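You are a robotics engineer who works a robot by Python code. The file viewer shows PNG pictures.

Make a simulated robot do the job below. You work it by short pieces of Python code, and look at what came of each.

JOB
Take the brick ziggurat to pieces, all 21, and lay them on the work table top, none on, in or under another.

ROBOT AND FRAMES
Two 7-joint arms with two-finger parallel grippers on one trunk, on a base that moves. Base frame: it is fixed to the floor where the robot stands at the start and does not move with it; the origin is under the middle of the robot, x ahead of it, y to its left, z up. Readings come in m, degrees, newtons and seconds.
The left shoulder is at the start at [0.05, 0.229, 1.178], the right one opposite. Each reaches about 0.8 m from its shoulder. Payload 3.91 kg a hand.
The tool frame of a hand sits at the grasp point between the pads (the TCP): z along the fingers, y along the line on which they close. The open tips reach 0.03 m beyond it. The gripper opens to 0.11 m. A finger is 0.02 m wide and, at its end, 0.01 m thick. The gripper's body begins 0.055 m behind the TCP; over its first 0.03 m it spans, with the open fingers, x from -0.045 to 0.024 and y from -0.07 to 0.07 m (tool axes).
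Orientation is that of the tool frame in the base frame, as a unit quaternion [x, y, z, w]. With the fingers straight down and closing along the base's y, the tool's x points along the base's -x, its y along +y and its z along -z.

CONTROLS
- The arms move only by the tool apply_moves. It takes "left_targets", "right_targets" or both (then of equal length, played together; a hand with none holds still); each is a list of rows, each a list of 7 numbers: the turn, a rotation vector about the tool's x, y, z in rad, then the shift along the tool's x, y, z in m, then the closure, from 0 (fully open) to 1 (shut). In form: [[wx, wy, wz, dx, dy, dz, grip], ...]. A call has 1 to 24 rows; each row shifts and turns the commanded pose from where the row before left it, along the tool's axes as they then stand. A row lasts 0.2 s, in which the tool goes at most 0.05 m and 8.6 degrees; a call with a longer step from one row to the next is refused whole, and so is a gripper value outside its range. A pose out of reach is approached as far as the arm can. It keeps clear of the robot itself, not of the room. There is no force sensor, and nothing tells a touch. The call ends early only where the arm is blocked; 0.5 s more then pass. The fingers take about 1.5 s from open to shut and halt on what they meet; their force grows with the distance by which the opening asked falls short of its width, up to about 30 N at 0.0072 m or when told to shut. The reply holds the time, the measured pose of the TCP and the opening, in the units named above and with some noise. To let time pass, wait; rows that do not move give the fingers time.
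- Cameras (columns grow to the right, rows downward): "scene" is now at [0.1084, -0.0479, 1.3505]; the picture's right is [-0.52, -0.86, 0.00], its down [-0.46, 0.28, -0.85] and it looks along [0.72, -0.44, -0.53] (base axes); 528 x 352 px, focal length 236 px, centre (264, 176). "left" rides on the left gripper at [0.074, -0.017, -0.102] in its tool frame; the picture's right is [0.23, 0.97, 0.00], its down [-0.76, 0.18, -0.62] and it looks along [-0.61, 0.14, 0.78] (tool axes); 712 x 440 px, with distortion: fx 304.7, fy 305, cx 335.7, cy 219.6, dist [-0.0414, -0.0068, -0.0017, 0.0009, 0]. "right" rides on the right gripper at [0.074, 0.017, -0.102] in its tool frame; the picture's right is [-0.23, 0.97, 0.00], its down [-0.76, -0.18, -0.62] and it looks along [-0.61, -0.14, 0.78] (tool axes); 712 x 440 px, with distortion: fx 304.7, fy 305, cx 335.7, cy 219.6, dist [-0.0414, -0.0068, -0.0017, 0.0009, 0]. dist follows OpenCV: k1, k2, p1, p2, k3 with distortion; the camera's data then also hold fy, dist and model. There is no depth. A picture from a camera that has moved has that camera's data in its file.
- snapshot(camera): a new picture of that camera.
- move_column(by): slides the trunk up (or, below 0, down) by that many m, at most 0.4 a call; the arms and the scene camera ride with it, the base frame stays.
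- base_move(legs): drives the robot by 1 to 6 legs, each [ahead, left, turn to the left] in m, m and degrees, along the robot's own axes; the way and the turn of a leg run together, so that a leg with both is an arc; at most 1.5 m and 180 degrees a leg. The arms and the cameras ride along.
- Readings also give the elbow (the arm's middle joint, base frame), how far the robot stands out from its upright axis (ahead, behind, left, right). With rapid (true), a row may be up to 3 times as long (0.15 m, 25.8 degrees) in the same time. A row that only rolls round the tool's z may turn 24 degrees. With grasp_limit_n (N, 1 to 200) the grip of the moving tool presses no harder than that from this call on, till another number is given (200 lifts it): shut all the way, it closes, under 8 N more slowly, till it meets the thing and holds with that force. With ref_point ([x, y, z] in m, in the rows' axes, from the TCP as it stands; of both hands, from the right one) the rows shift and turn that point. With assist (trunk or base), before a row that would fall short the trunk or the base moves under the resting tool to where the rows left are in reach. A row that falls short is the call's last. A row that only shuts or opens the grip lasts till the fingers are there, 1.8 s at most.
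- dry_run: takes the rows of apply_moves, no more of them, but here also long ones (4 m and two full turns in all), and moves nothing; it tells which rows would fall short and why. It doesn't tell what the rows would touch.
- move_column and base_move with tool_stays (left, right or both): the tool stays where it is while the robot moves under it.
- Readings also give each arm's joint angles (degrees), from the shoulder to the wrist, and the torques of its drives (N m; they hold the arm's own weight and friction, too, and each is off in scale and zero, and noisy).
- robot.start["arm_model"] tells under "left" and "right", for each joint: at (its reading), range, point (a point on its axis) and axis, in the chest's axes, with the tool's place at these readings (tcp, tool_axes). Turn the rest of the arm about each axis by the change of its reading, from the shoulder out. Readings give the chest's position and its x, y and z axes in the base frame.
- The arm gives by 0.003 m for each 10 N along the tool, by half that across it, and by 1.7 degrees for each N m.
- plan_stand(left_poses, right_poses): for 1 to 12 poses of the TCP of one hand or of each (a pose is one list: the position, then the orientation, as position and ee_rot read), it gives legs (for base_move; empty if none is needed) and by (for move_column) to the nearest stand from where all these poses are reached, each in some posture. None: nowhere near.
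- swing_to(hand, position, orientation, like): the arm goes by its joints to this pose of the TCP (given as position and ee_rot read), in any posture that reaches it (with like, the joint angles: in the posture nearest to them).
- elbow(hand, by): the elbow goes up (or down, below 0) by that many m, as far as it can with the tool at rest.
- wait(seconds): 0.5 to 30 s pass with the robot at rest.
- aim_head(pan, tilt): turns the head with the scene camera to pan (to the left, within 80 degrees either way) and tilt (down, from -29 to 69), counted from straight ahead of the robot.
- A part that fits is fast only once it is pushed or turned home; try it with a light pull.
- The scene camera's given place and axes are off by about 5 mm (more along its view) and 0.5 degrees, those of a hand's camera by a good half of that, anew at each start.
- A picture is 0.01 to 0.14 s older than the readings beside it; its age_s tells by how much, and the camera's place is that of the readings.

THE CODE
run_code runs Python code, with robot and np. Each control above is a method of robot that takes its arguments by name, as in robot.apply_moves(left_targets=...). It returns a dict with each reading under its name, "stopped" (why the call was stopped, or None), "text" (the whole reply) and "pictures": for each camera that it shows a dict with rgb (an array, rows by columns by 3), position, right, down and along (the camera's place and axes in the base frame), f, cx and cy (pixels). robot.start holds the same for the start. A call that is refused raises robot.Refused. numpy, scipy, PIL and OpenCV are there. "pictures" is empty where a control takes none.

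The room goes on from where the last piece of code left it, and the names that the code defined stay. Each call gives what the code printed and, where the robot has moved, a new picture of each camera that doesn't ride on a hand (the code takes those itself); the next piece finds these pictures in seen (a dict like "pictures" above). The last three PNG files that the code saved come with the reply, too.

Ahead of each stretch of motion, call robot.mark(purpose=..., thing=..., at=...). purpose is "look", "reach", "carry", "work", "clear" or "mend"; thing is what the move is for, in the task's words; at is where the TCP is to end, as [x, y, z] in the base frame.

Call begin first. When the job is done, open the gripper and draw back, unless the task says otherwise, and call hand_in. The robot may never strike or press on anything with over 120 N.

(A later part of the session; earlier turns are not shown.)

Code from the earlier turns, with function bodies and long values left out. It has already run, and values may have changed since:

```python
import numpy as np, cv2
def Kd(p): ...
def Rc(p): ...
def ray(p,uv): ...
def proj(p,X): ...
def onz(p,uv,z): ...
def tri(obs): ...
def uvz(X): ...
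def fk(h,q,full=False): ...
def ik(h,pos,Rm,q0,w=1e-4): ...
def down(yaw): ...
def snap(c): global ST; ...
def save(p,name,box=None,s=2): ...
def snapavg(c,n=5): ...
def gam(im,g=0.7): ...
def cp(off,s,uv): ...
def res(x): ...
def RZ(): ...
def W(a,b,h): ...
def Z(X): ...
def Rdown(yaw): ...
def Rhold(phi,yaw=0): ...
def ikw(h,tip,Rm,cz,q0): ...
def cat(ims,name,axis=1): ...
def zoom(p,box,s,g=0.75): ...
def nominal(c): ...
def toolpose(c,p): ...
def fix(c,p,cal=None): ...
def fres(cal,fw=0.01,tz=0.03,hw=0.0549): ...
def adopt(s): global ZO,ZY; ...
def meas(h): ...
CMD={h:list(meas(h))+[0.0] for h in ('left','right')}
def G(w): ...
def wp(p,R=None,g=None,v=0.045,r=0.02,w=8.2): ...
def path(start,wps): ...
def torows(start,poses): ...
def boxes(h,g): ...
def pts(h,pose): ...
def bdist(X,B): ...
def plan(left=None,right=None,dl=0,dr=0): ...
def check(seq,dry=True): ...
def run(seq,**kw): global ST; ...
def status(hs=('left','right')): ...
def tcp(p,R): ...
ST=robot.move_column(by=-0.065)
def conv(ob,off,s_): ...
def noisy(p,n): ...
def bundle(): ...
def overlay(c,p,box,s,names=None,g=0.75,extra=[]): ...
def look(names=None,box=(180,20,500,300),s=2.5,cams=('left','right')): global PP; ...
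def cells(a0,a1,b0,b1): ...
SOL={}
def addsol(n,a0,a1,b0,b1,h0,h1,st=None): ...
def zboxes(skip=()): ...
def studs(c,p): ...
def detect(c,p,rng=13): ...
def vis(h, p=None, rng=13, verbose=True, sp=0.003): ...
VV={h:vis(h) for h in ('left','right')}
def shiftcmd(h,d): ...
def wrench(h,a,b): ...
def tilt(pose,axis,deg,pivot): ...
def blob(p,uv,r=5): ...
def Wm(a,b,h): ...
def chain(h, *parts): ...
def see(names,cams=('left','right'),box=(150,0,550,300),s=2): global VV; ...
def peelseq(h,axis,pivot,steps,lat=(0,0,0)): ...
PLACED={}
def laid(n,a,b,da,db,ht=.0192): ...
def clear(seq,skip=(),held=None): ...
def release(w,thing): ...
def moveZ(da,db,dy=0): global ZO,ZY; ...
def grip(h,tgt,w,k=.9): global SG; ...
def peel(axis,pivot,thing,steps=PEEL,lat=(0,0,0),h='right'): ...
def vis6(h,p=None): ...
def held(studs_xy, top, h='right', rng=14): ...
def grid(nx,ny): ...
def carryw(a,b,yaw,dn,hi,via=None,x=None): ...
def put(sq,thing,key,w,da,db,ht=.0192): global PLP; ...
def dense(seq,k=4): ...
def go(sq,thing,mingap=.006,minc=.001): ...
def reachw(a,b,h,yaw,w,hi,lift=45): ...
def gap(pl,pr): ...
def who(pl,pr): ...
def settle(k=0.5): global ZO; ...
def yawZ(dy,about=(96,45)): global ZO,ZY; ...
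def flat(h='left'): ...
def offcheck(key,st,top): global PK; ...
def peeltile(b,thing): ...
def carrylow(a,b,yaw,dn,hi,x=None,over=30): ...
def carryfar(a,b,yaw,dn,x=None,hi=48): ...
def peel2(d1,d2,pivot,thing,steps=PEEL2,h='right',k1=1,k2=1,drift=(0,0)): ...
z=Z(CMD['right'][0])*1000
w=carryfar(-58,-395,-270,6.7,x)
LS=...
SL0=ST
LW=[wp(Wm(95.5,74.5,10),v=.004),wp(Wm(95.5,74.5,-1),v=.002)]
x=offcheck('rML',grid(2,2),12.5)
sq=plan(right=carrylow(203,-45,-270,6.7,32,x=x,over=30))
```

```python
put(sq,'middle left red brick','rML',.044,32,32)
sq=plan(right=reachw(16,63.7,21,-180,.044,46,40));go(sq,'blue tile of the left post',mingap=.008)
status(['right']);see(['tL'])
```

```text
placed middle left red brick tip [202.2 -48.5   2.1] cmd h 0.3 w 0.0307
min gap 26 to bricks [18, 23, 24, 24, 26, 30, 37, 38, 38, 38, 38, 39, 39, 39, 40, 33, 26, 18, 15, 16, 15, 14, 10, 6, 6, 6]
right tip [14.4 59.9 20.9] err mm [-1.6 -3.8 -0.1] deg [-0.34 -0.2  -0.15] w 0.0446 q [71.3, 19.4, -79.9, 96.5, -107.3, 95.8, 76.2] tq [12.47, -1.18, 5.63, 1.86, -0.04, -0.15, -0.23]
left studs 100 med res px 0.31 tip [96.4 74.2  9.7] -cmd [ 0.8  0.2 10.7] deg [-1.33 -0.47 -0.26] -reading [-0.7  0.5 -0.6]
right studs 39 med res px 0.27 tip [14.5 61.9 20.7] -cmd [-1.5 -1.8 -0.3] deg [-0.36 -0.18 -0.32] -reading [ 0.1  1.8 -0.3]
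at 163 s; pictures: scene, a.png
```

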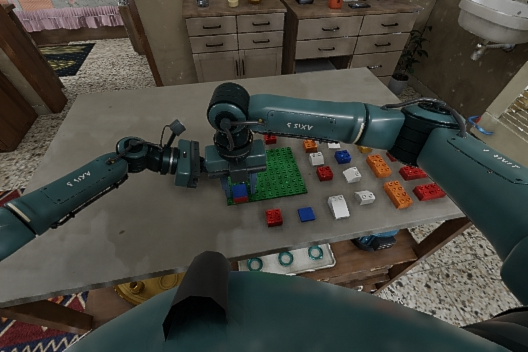

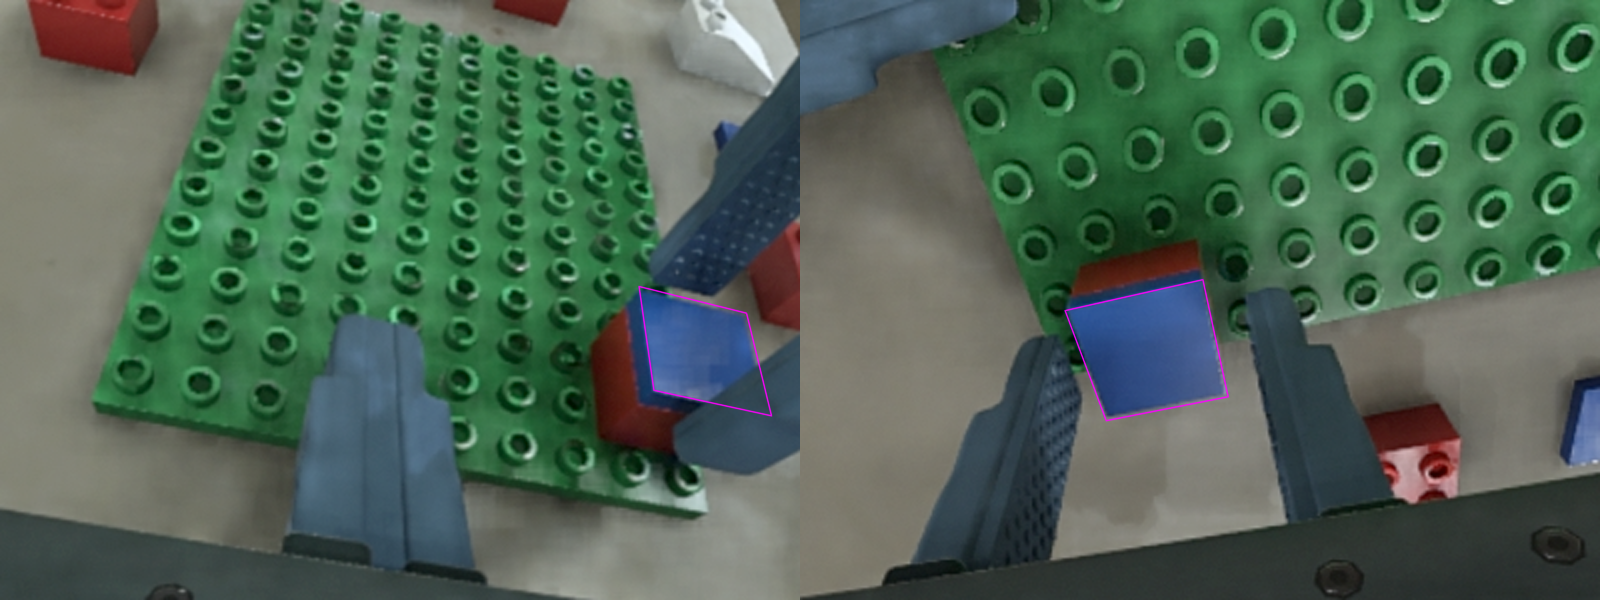

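```python
settle()
grip('right',Wm(16,63.7,20.7),.032);vis('right')
peeltile(63.7,'blue tile of the left post')
flat();see(['pL'])
```

```text
plate shift mm [ 0.1 -0.6  0. ]
gripped 0.0309 t 163.4
right studs 41 med res px 0.26 tip [15.9 63.5 19.9] -cmd [-0.1 -0.2 -0.8] deg [-0.35 -0.09 -0.27] -reading [ 0.8  0.1 -0.8]
0.0309
plate rot [0.1 0.1 0.2] studs 101
left studs 101 med res px 0.32 tip [96.5 74.   9.5] -cmd [ 0.9 -0.5 10.5] deg [-1.38 -0.45 -0.33] -reading [ 0.1 -0.6 -0.8]
right studs 42 med res px 0.25 tip [17.  62.  34.2] -cmd [ 1.2 -1.  -0.3] deg [ 0.06 -0.16 -0.29] -reading [ 1.6 -0.2 -0.7]
at 165 s; pictures: scene, a.png
```

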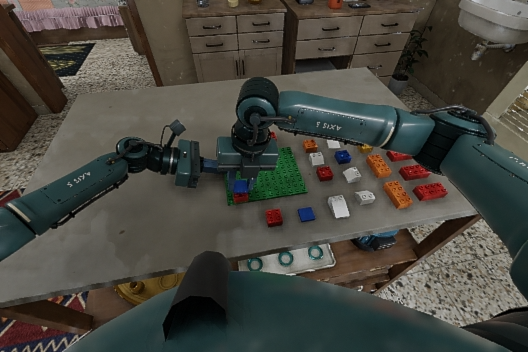

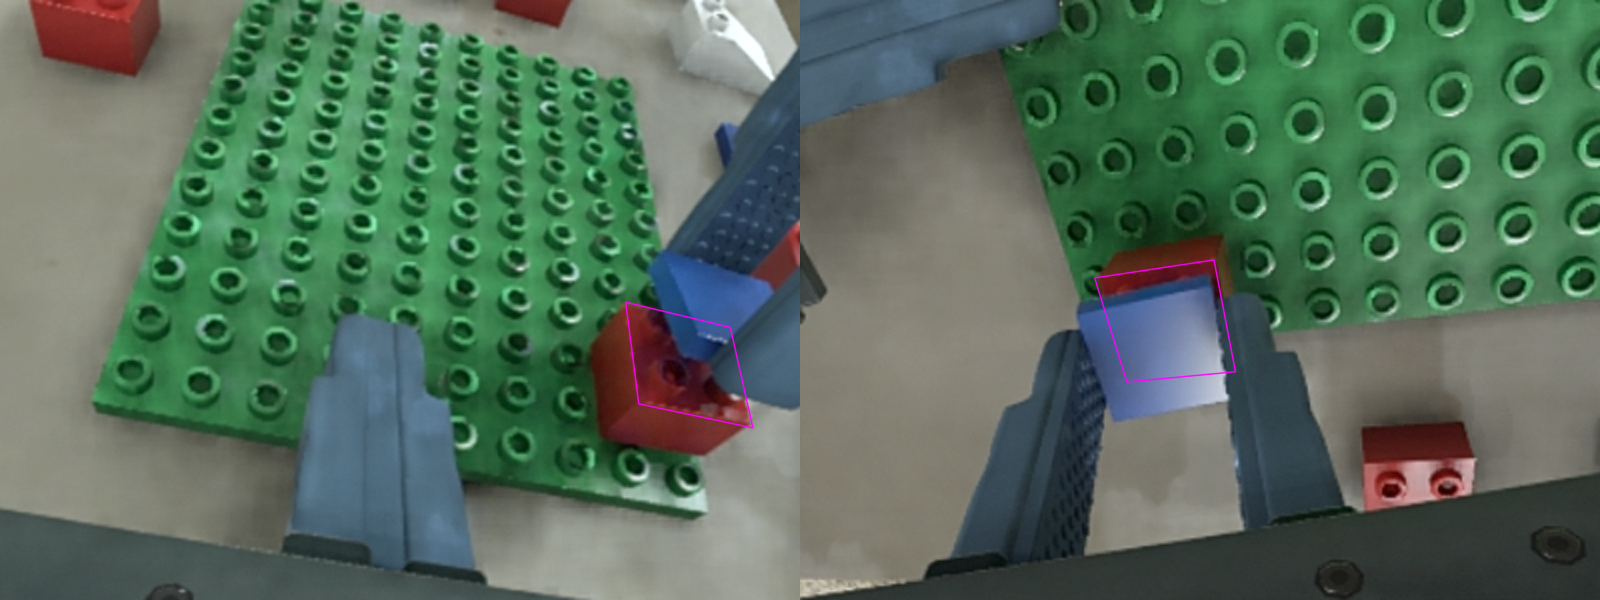

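```python
del SOL['tL']
sq=plan(right=carrylow(-55,68,-180,1.4,38));clear({'right':dense([CMD['right']]+sq['right'],2)},held=(16,16,2))
put(sq,'blue tile of the left post','tL',.044,32,32,.003)
sq=plan(right=reachw(16,63.7,6.7,-180,.044,42,22));go(sq,'left red post',mingap=.008)
status(['right']);see(['pL'])
```

```text
right to bricks mm [9, 9, 15, 28, 36, 42, 39, 38, 38, 38]
held to bricks [6, 7, 9, 22, 30, 37, 37, 37, 37, 37]
placed blue tile of the left post tip [-54.2  66.4  -5.4] cmd h -6.0 w 0.0309
min gap 28 to bricks [18, 13, 11, 9, 6, 6, 6, 3]
right tip [16.5 62.8  4.8] err mm [ 0.5 -0.9 -1.9] deg [-0.04 -0.21  0.08] w 0.0435 q [69.9, 19.0, -80.7, 94.9, -108.8, 93.9, 74.9] tq [12.39, -0.04, 5.59, 2.24, -0.22, -0.12, -0.22]
left studs 100 med res px 0.31 tip [96.4 74.   9.5] -cmd [ 0.9 -0.5 10.5] deg [-1.37 -0.43 -0.36] -reading [ 0.1 -0.5 -0.8]
right studs 44 med res px 0.32 tip [17.2 64.5  4.8] -cmd [ 1.2  0.8 -1.9] deg [-0.14 -0.19 -0.19] -reading [ 0.7  1.6 -0. ]
at 168 s; pictures: scene, a.png
```

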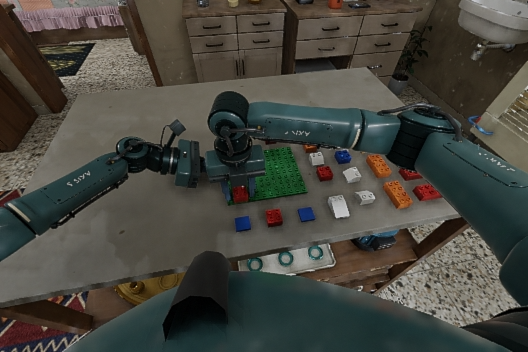

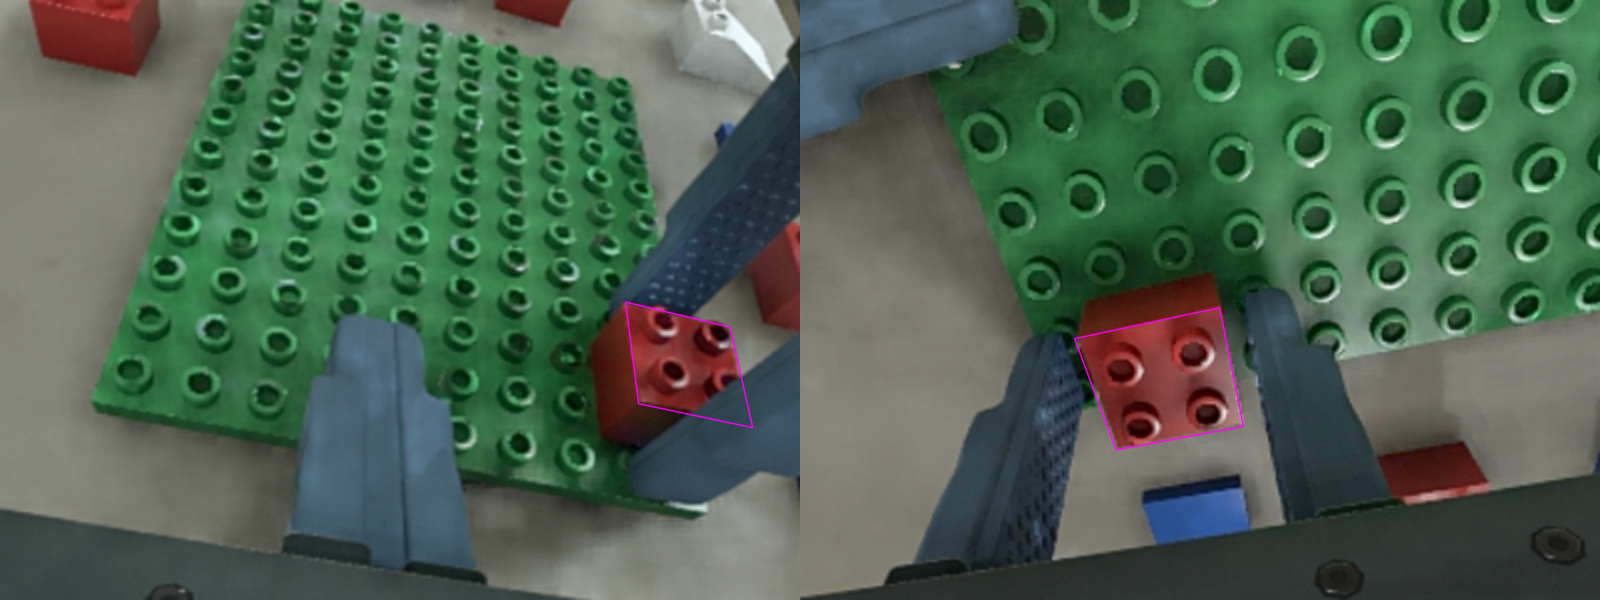

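```python
settle()
grip('right',Wm(16,63.7,6.7),.032)
peel2((0,-1),(-1,0),Wm(0,47.8,0),'left red post',k2=.8)
x=offcheck('pL',grid(2,2),12.5)
LS=chain('left',[wp(Wm(95.5,74.5,10),v=.006,r=.001),wp(Wm(95.5,77,28),v=.012,r=.008),wp(Wm(85,170,130),Rhold(35),v=.035)])
sq=plan(LS,carrylow(-55,136,-180,6.7,28,x=x,over=26),dr=1);LOFF=np.zeros(3);clear({'right':dense([CMD['right']]+sq['right'],2)},held=(16,16,7));check(sq)
```

```text
plate shift mm [-0.1 -0.3  0. ]
gripped 0.0308 t 168.8
gap 32
R (array([ 1.3, -2.3, -1.8]), array([ 0.72, -0.17,  0.06])) L (array([-5.8,  1.5,  2. ]), array([ 0.25, -0.52,  1.12])) w 0.0308
plate rot [0.1 0.1 0.3] studs 106
held: studs 4 dx,dz mm [-1.7 -1. ] turn about y -0.5 dy 0.1 res 0.37
right to bricks mm [15, 15, 18, 22, 23, 28, 36, 45, 43, 43, 43, 42, 42, 42, 42, 42]
held to bricks [6, 6, 11, 14, 15, 19, 27, 37, 36, 37, 37, 37, 37, 37, 37, 37]
rows 8 gap mm [57, 53, 46, 44, 30, 31, 30, 37]
left lowest over plate top mm [-4, 0, 11, 27, 51, 74, 98, 121]
right lowest over plate top mm [19, 25, 25, 23, 6, -1, -1, -1]
every row is in reach
at 170 s; pictures: scene, b.png
```

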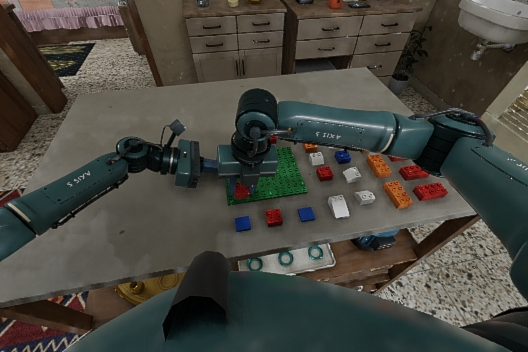

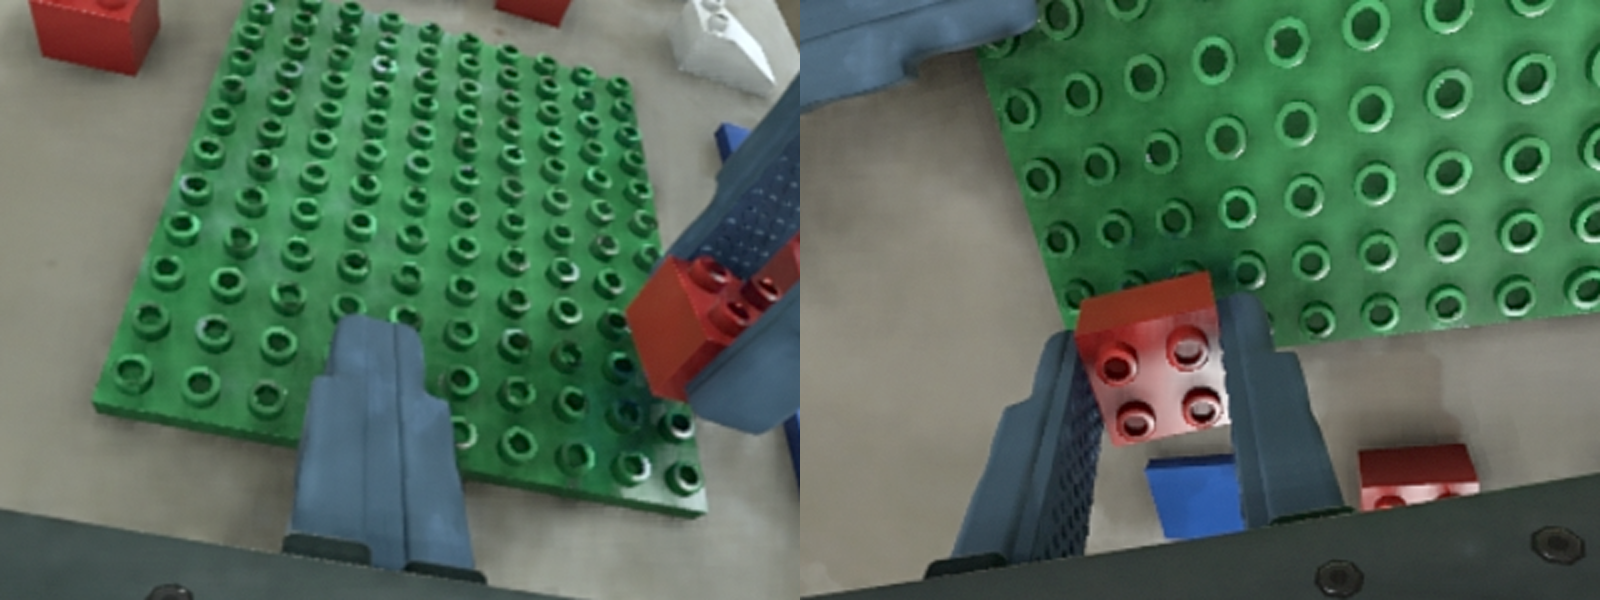

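```python
LS=chain('left',[wp(Wm(95.5,74.5,10),v=.006,r=.001),wp(Wm(95.5,77,28),v=.012,r=.008),wp(Wm(95,200,130),Rhold(32),g=0.0,v=.04)])
sq=plan(LS,carrylow(-55,136,-180,6.7,28,x=x,over=26),dr=2);check(sq)
assert min(gap(a,b) for a,b in zip(sq['left'],sq['right']))>.015
put(sq,'left red post','pL',.044,32,32)
z=Z(CMD['right'][0])*1000
sq=plan(right=[wp(Wm(z[0],z[1],50),v=.03,r=.02),wp(Wm(-30,-150,200),Rdown(-180),g=0.0)]);check(sq);clear(sq)
```

```text
rows 8 gap mm [57, 57, 45, 34, 48, 32, 29, 47]
left lowest over plate top mm [-4, 0, 11, 27, 51, 74, 98, 121]
right lowest over plate top mm [19, 19, 25, 25, 23, 6, -1, -1]
every row is in reach
placed left red post tip [-54.4 135.2  -0.4] cmd h -1.7 w 0.0304
rows 9 gap mm [55, 59, 72, 101, 134, 170, 208, 249, 290]
right lowest over plate top mm [27, 56, 77, 97, 118, 138, 159, 179, 199]
every row is in reach
right to bricks mm [12, 48, 60, 81, 106, 122, 142, 163, 183]
at 174 s; pictures: scene
```

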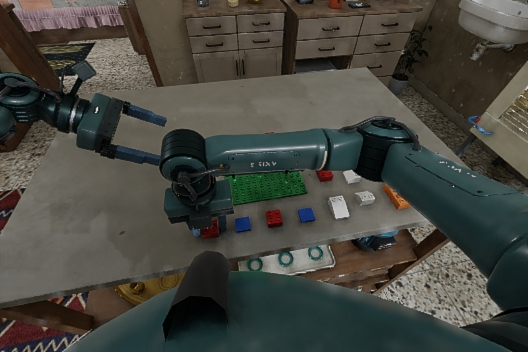

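```python
sq=plan(right=[wp(Wm(z[0],z[1],50),v=.03,r=.02),wp(Wm(10,-200,230),Rdown(-180),g=0.0)]);check(sq)
robot.mark(purpose='clear',thing='laid-out bricks',at=tcp(*sq['right'][-1][:2]))
run(sq);status()
PF={c:snap(c) for c in ('scene','left','right')}
save(gam(PF['scene']['rgb'],.8),'a.png',(180,110,480,260),5);save(gam(PF['right']['rgb'],.8),'b.png');save(gam(PF['left']['rgb'],.8),'c.png')
print(len(PLACED),list(PLACED))
```

```text
rows 11 gap mm [55, 58, 65, 88, 119, 150, 186, 224, 263, 302, 342]
right lowest over plate top mm [26, 54, 74, 93, 113, 132, 152, 171, 191, 210, 229]
every row is in reach
left tip [ 95.7 205.  128.7] err mm [ 0.7  5.  -1.3] deg [ 0.04 -0.11 -0.2 ] w 0.11 q [69.0, 47.6, -70.5, 83.7, -51.5, 64.4, -70.0] tq [12.79, 2.0, 6.12, 1.5, 0.59, -0.32, 0.01]
right tip [   6.1 -198.4  233.4] err mm [-3.9  1.6  3.4] deg [-0.1  -0.03  0.17] w 0.1102 q [101.5, 60.4, -78.4, 106.0, -78.3, 108.9, 49.3] tq [9.65, -1.19, 5.58, -0.41, -0.03, 0.01, -0.21]
20 ['wt', 'blue', 'yel', 'oL', 'sL', 'oR', 'sR', 'oB', 'sU', 'sF', 'rMR', 'tR', 'pR', 'rBR', 'rBL', 'rFR', 'rFL', 'rML', 'tL', 'pL']
at 176 s; pictures: scene, a.png, b.png, c.png
```

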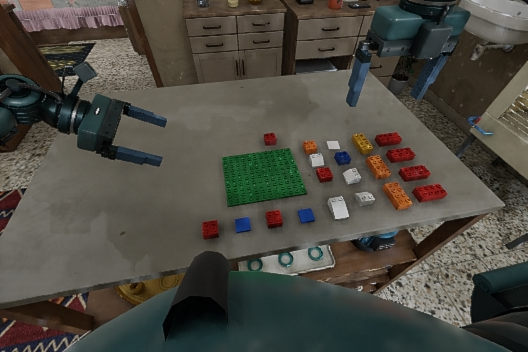

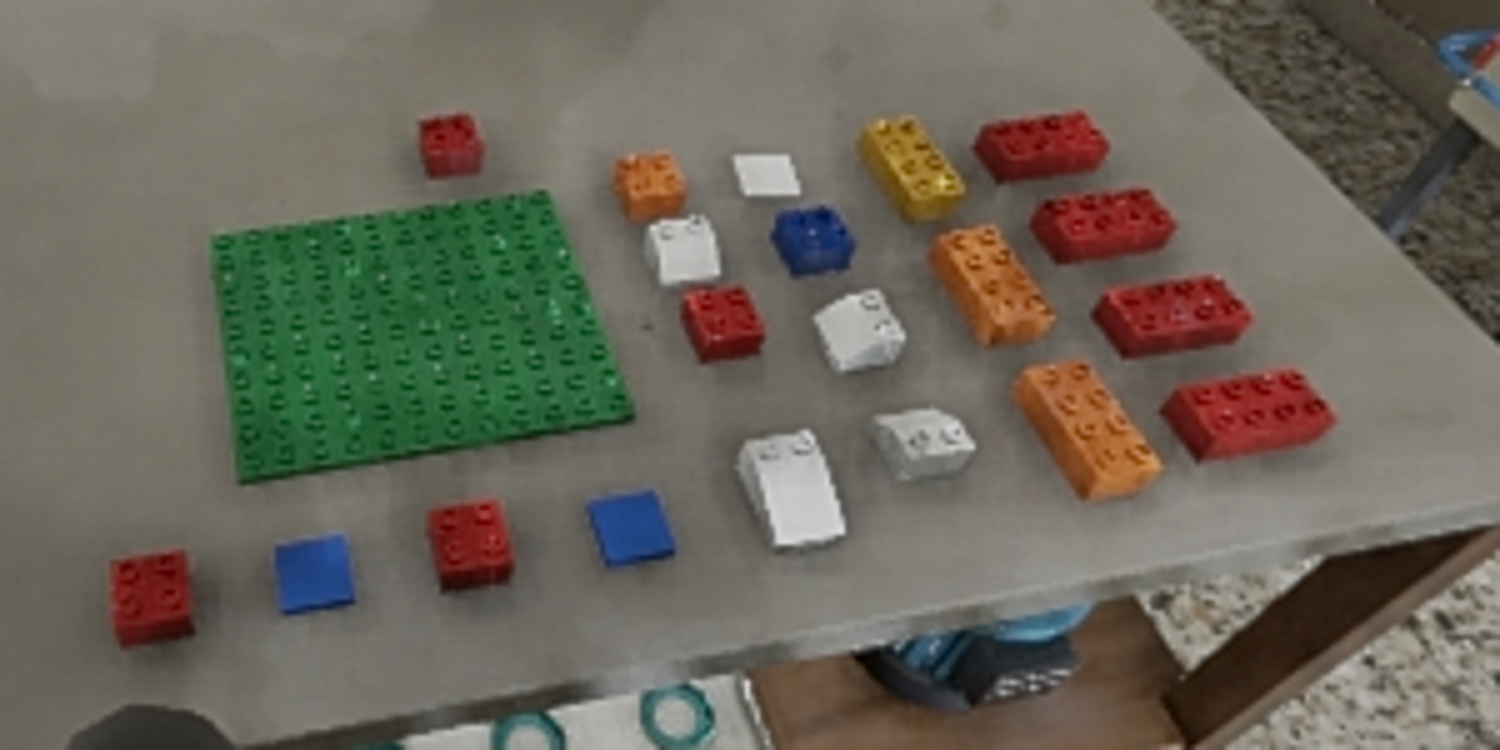

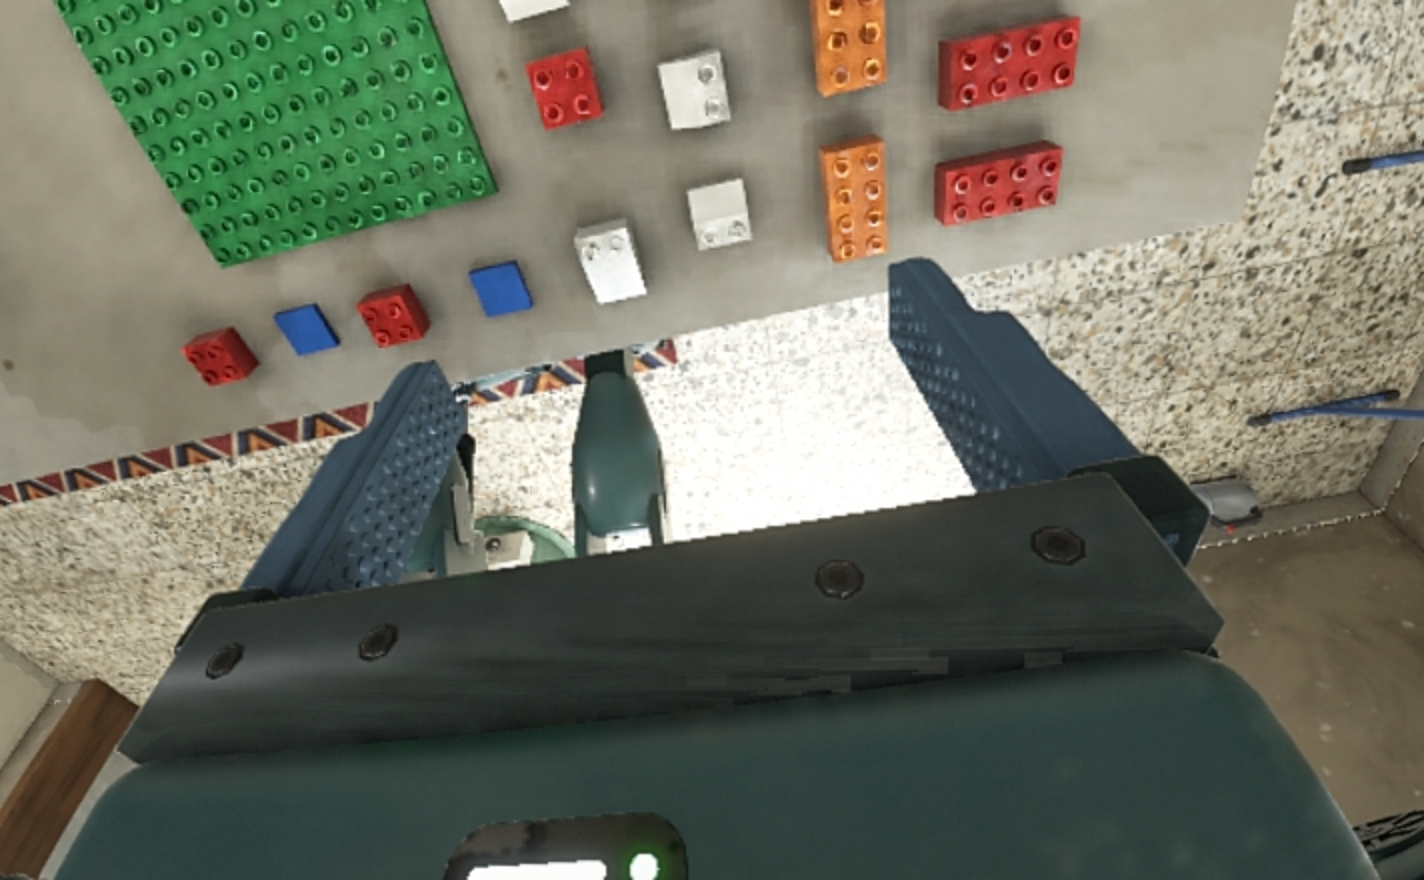

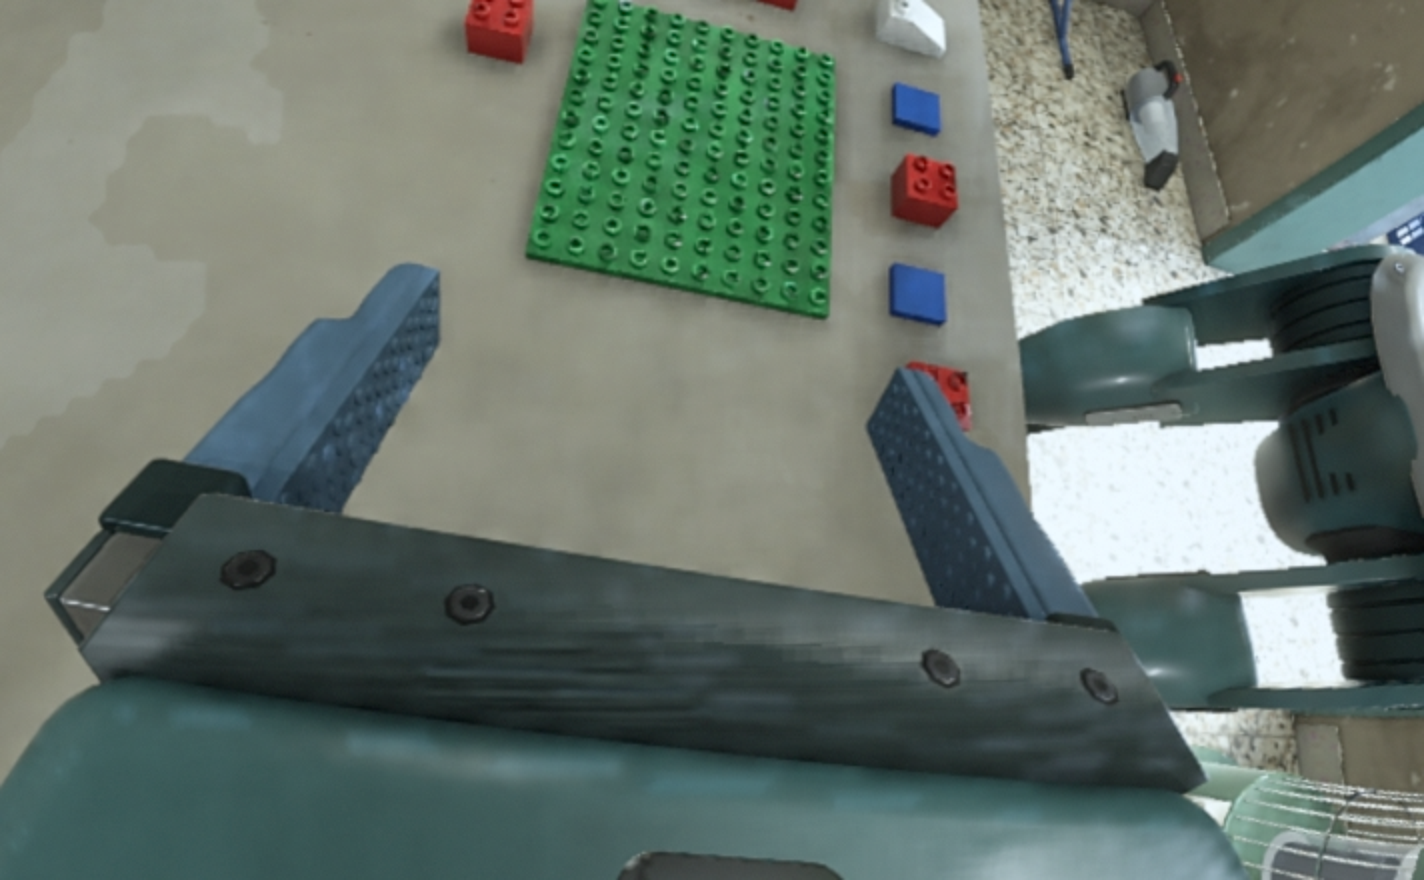

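Request:
hand_in()

```text
Handed in.
```

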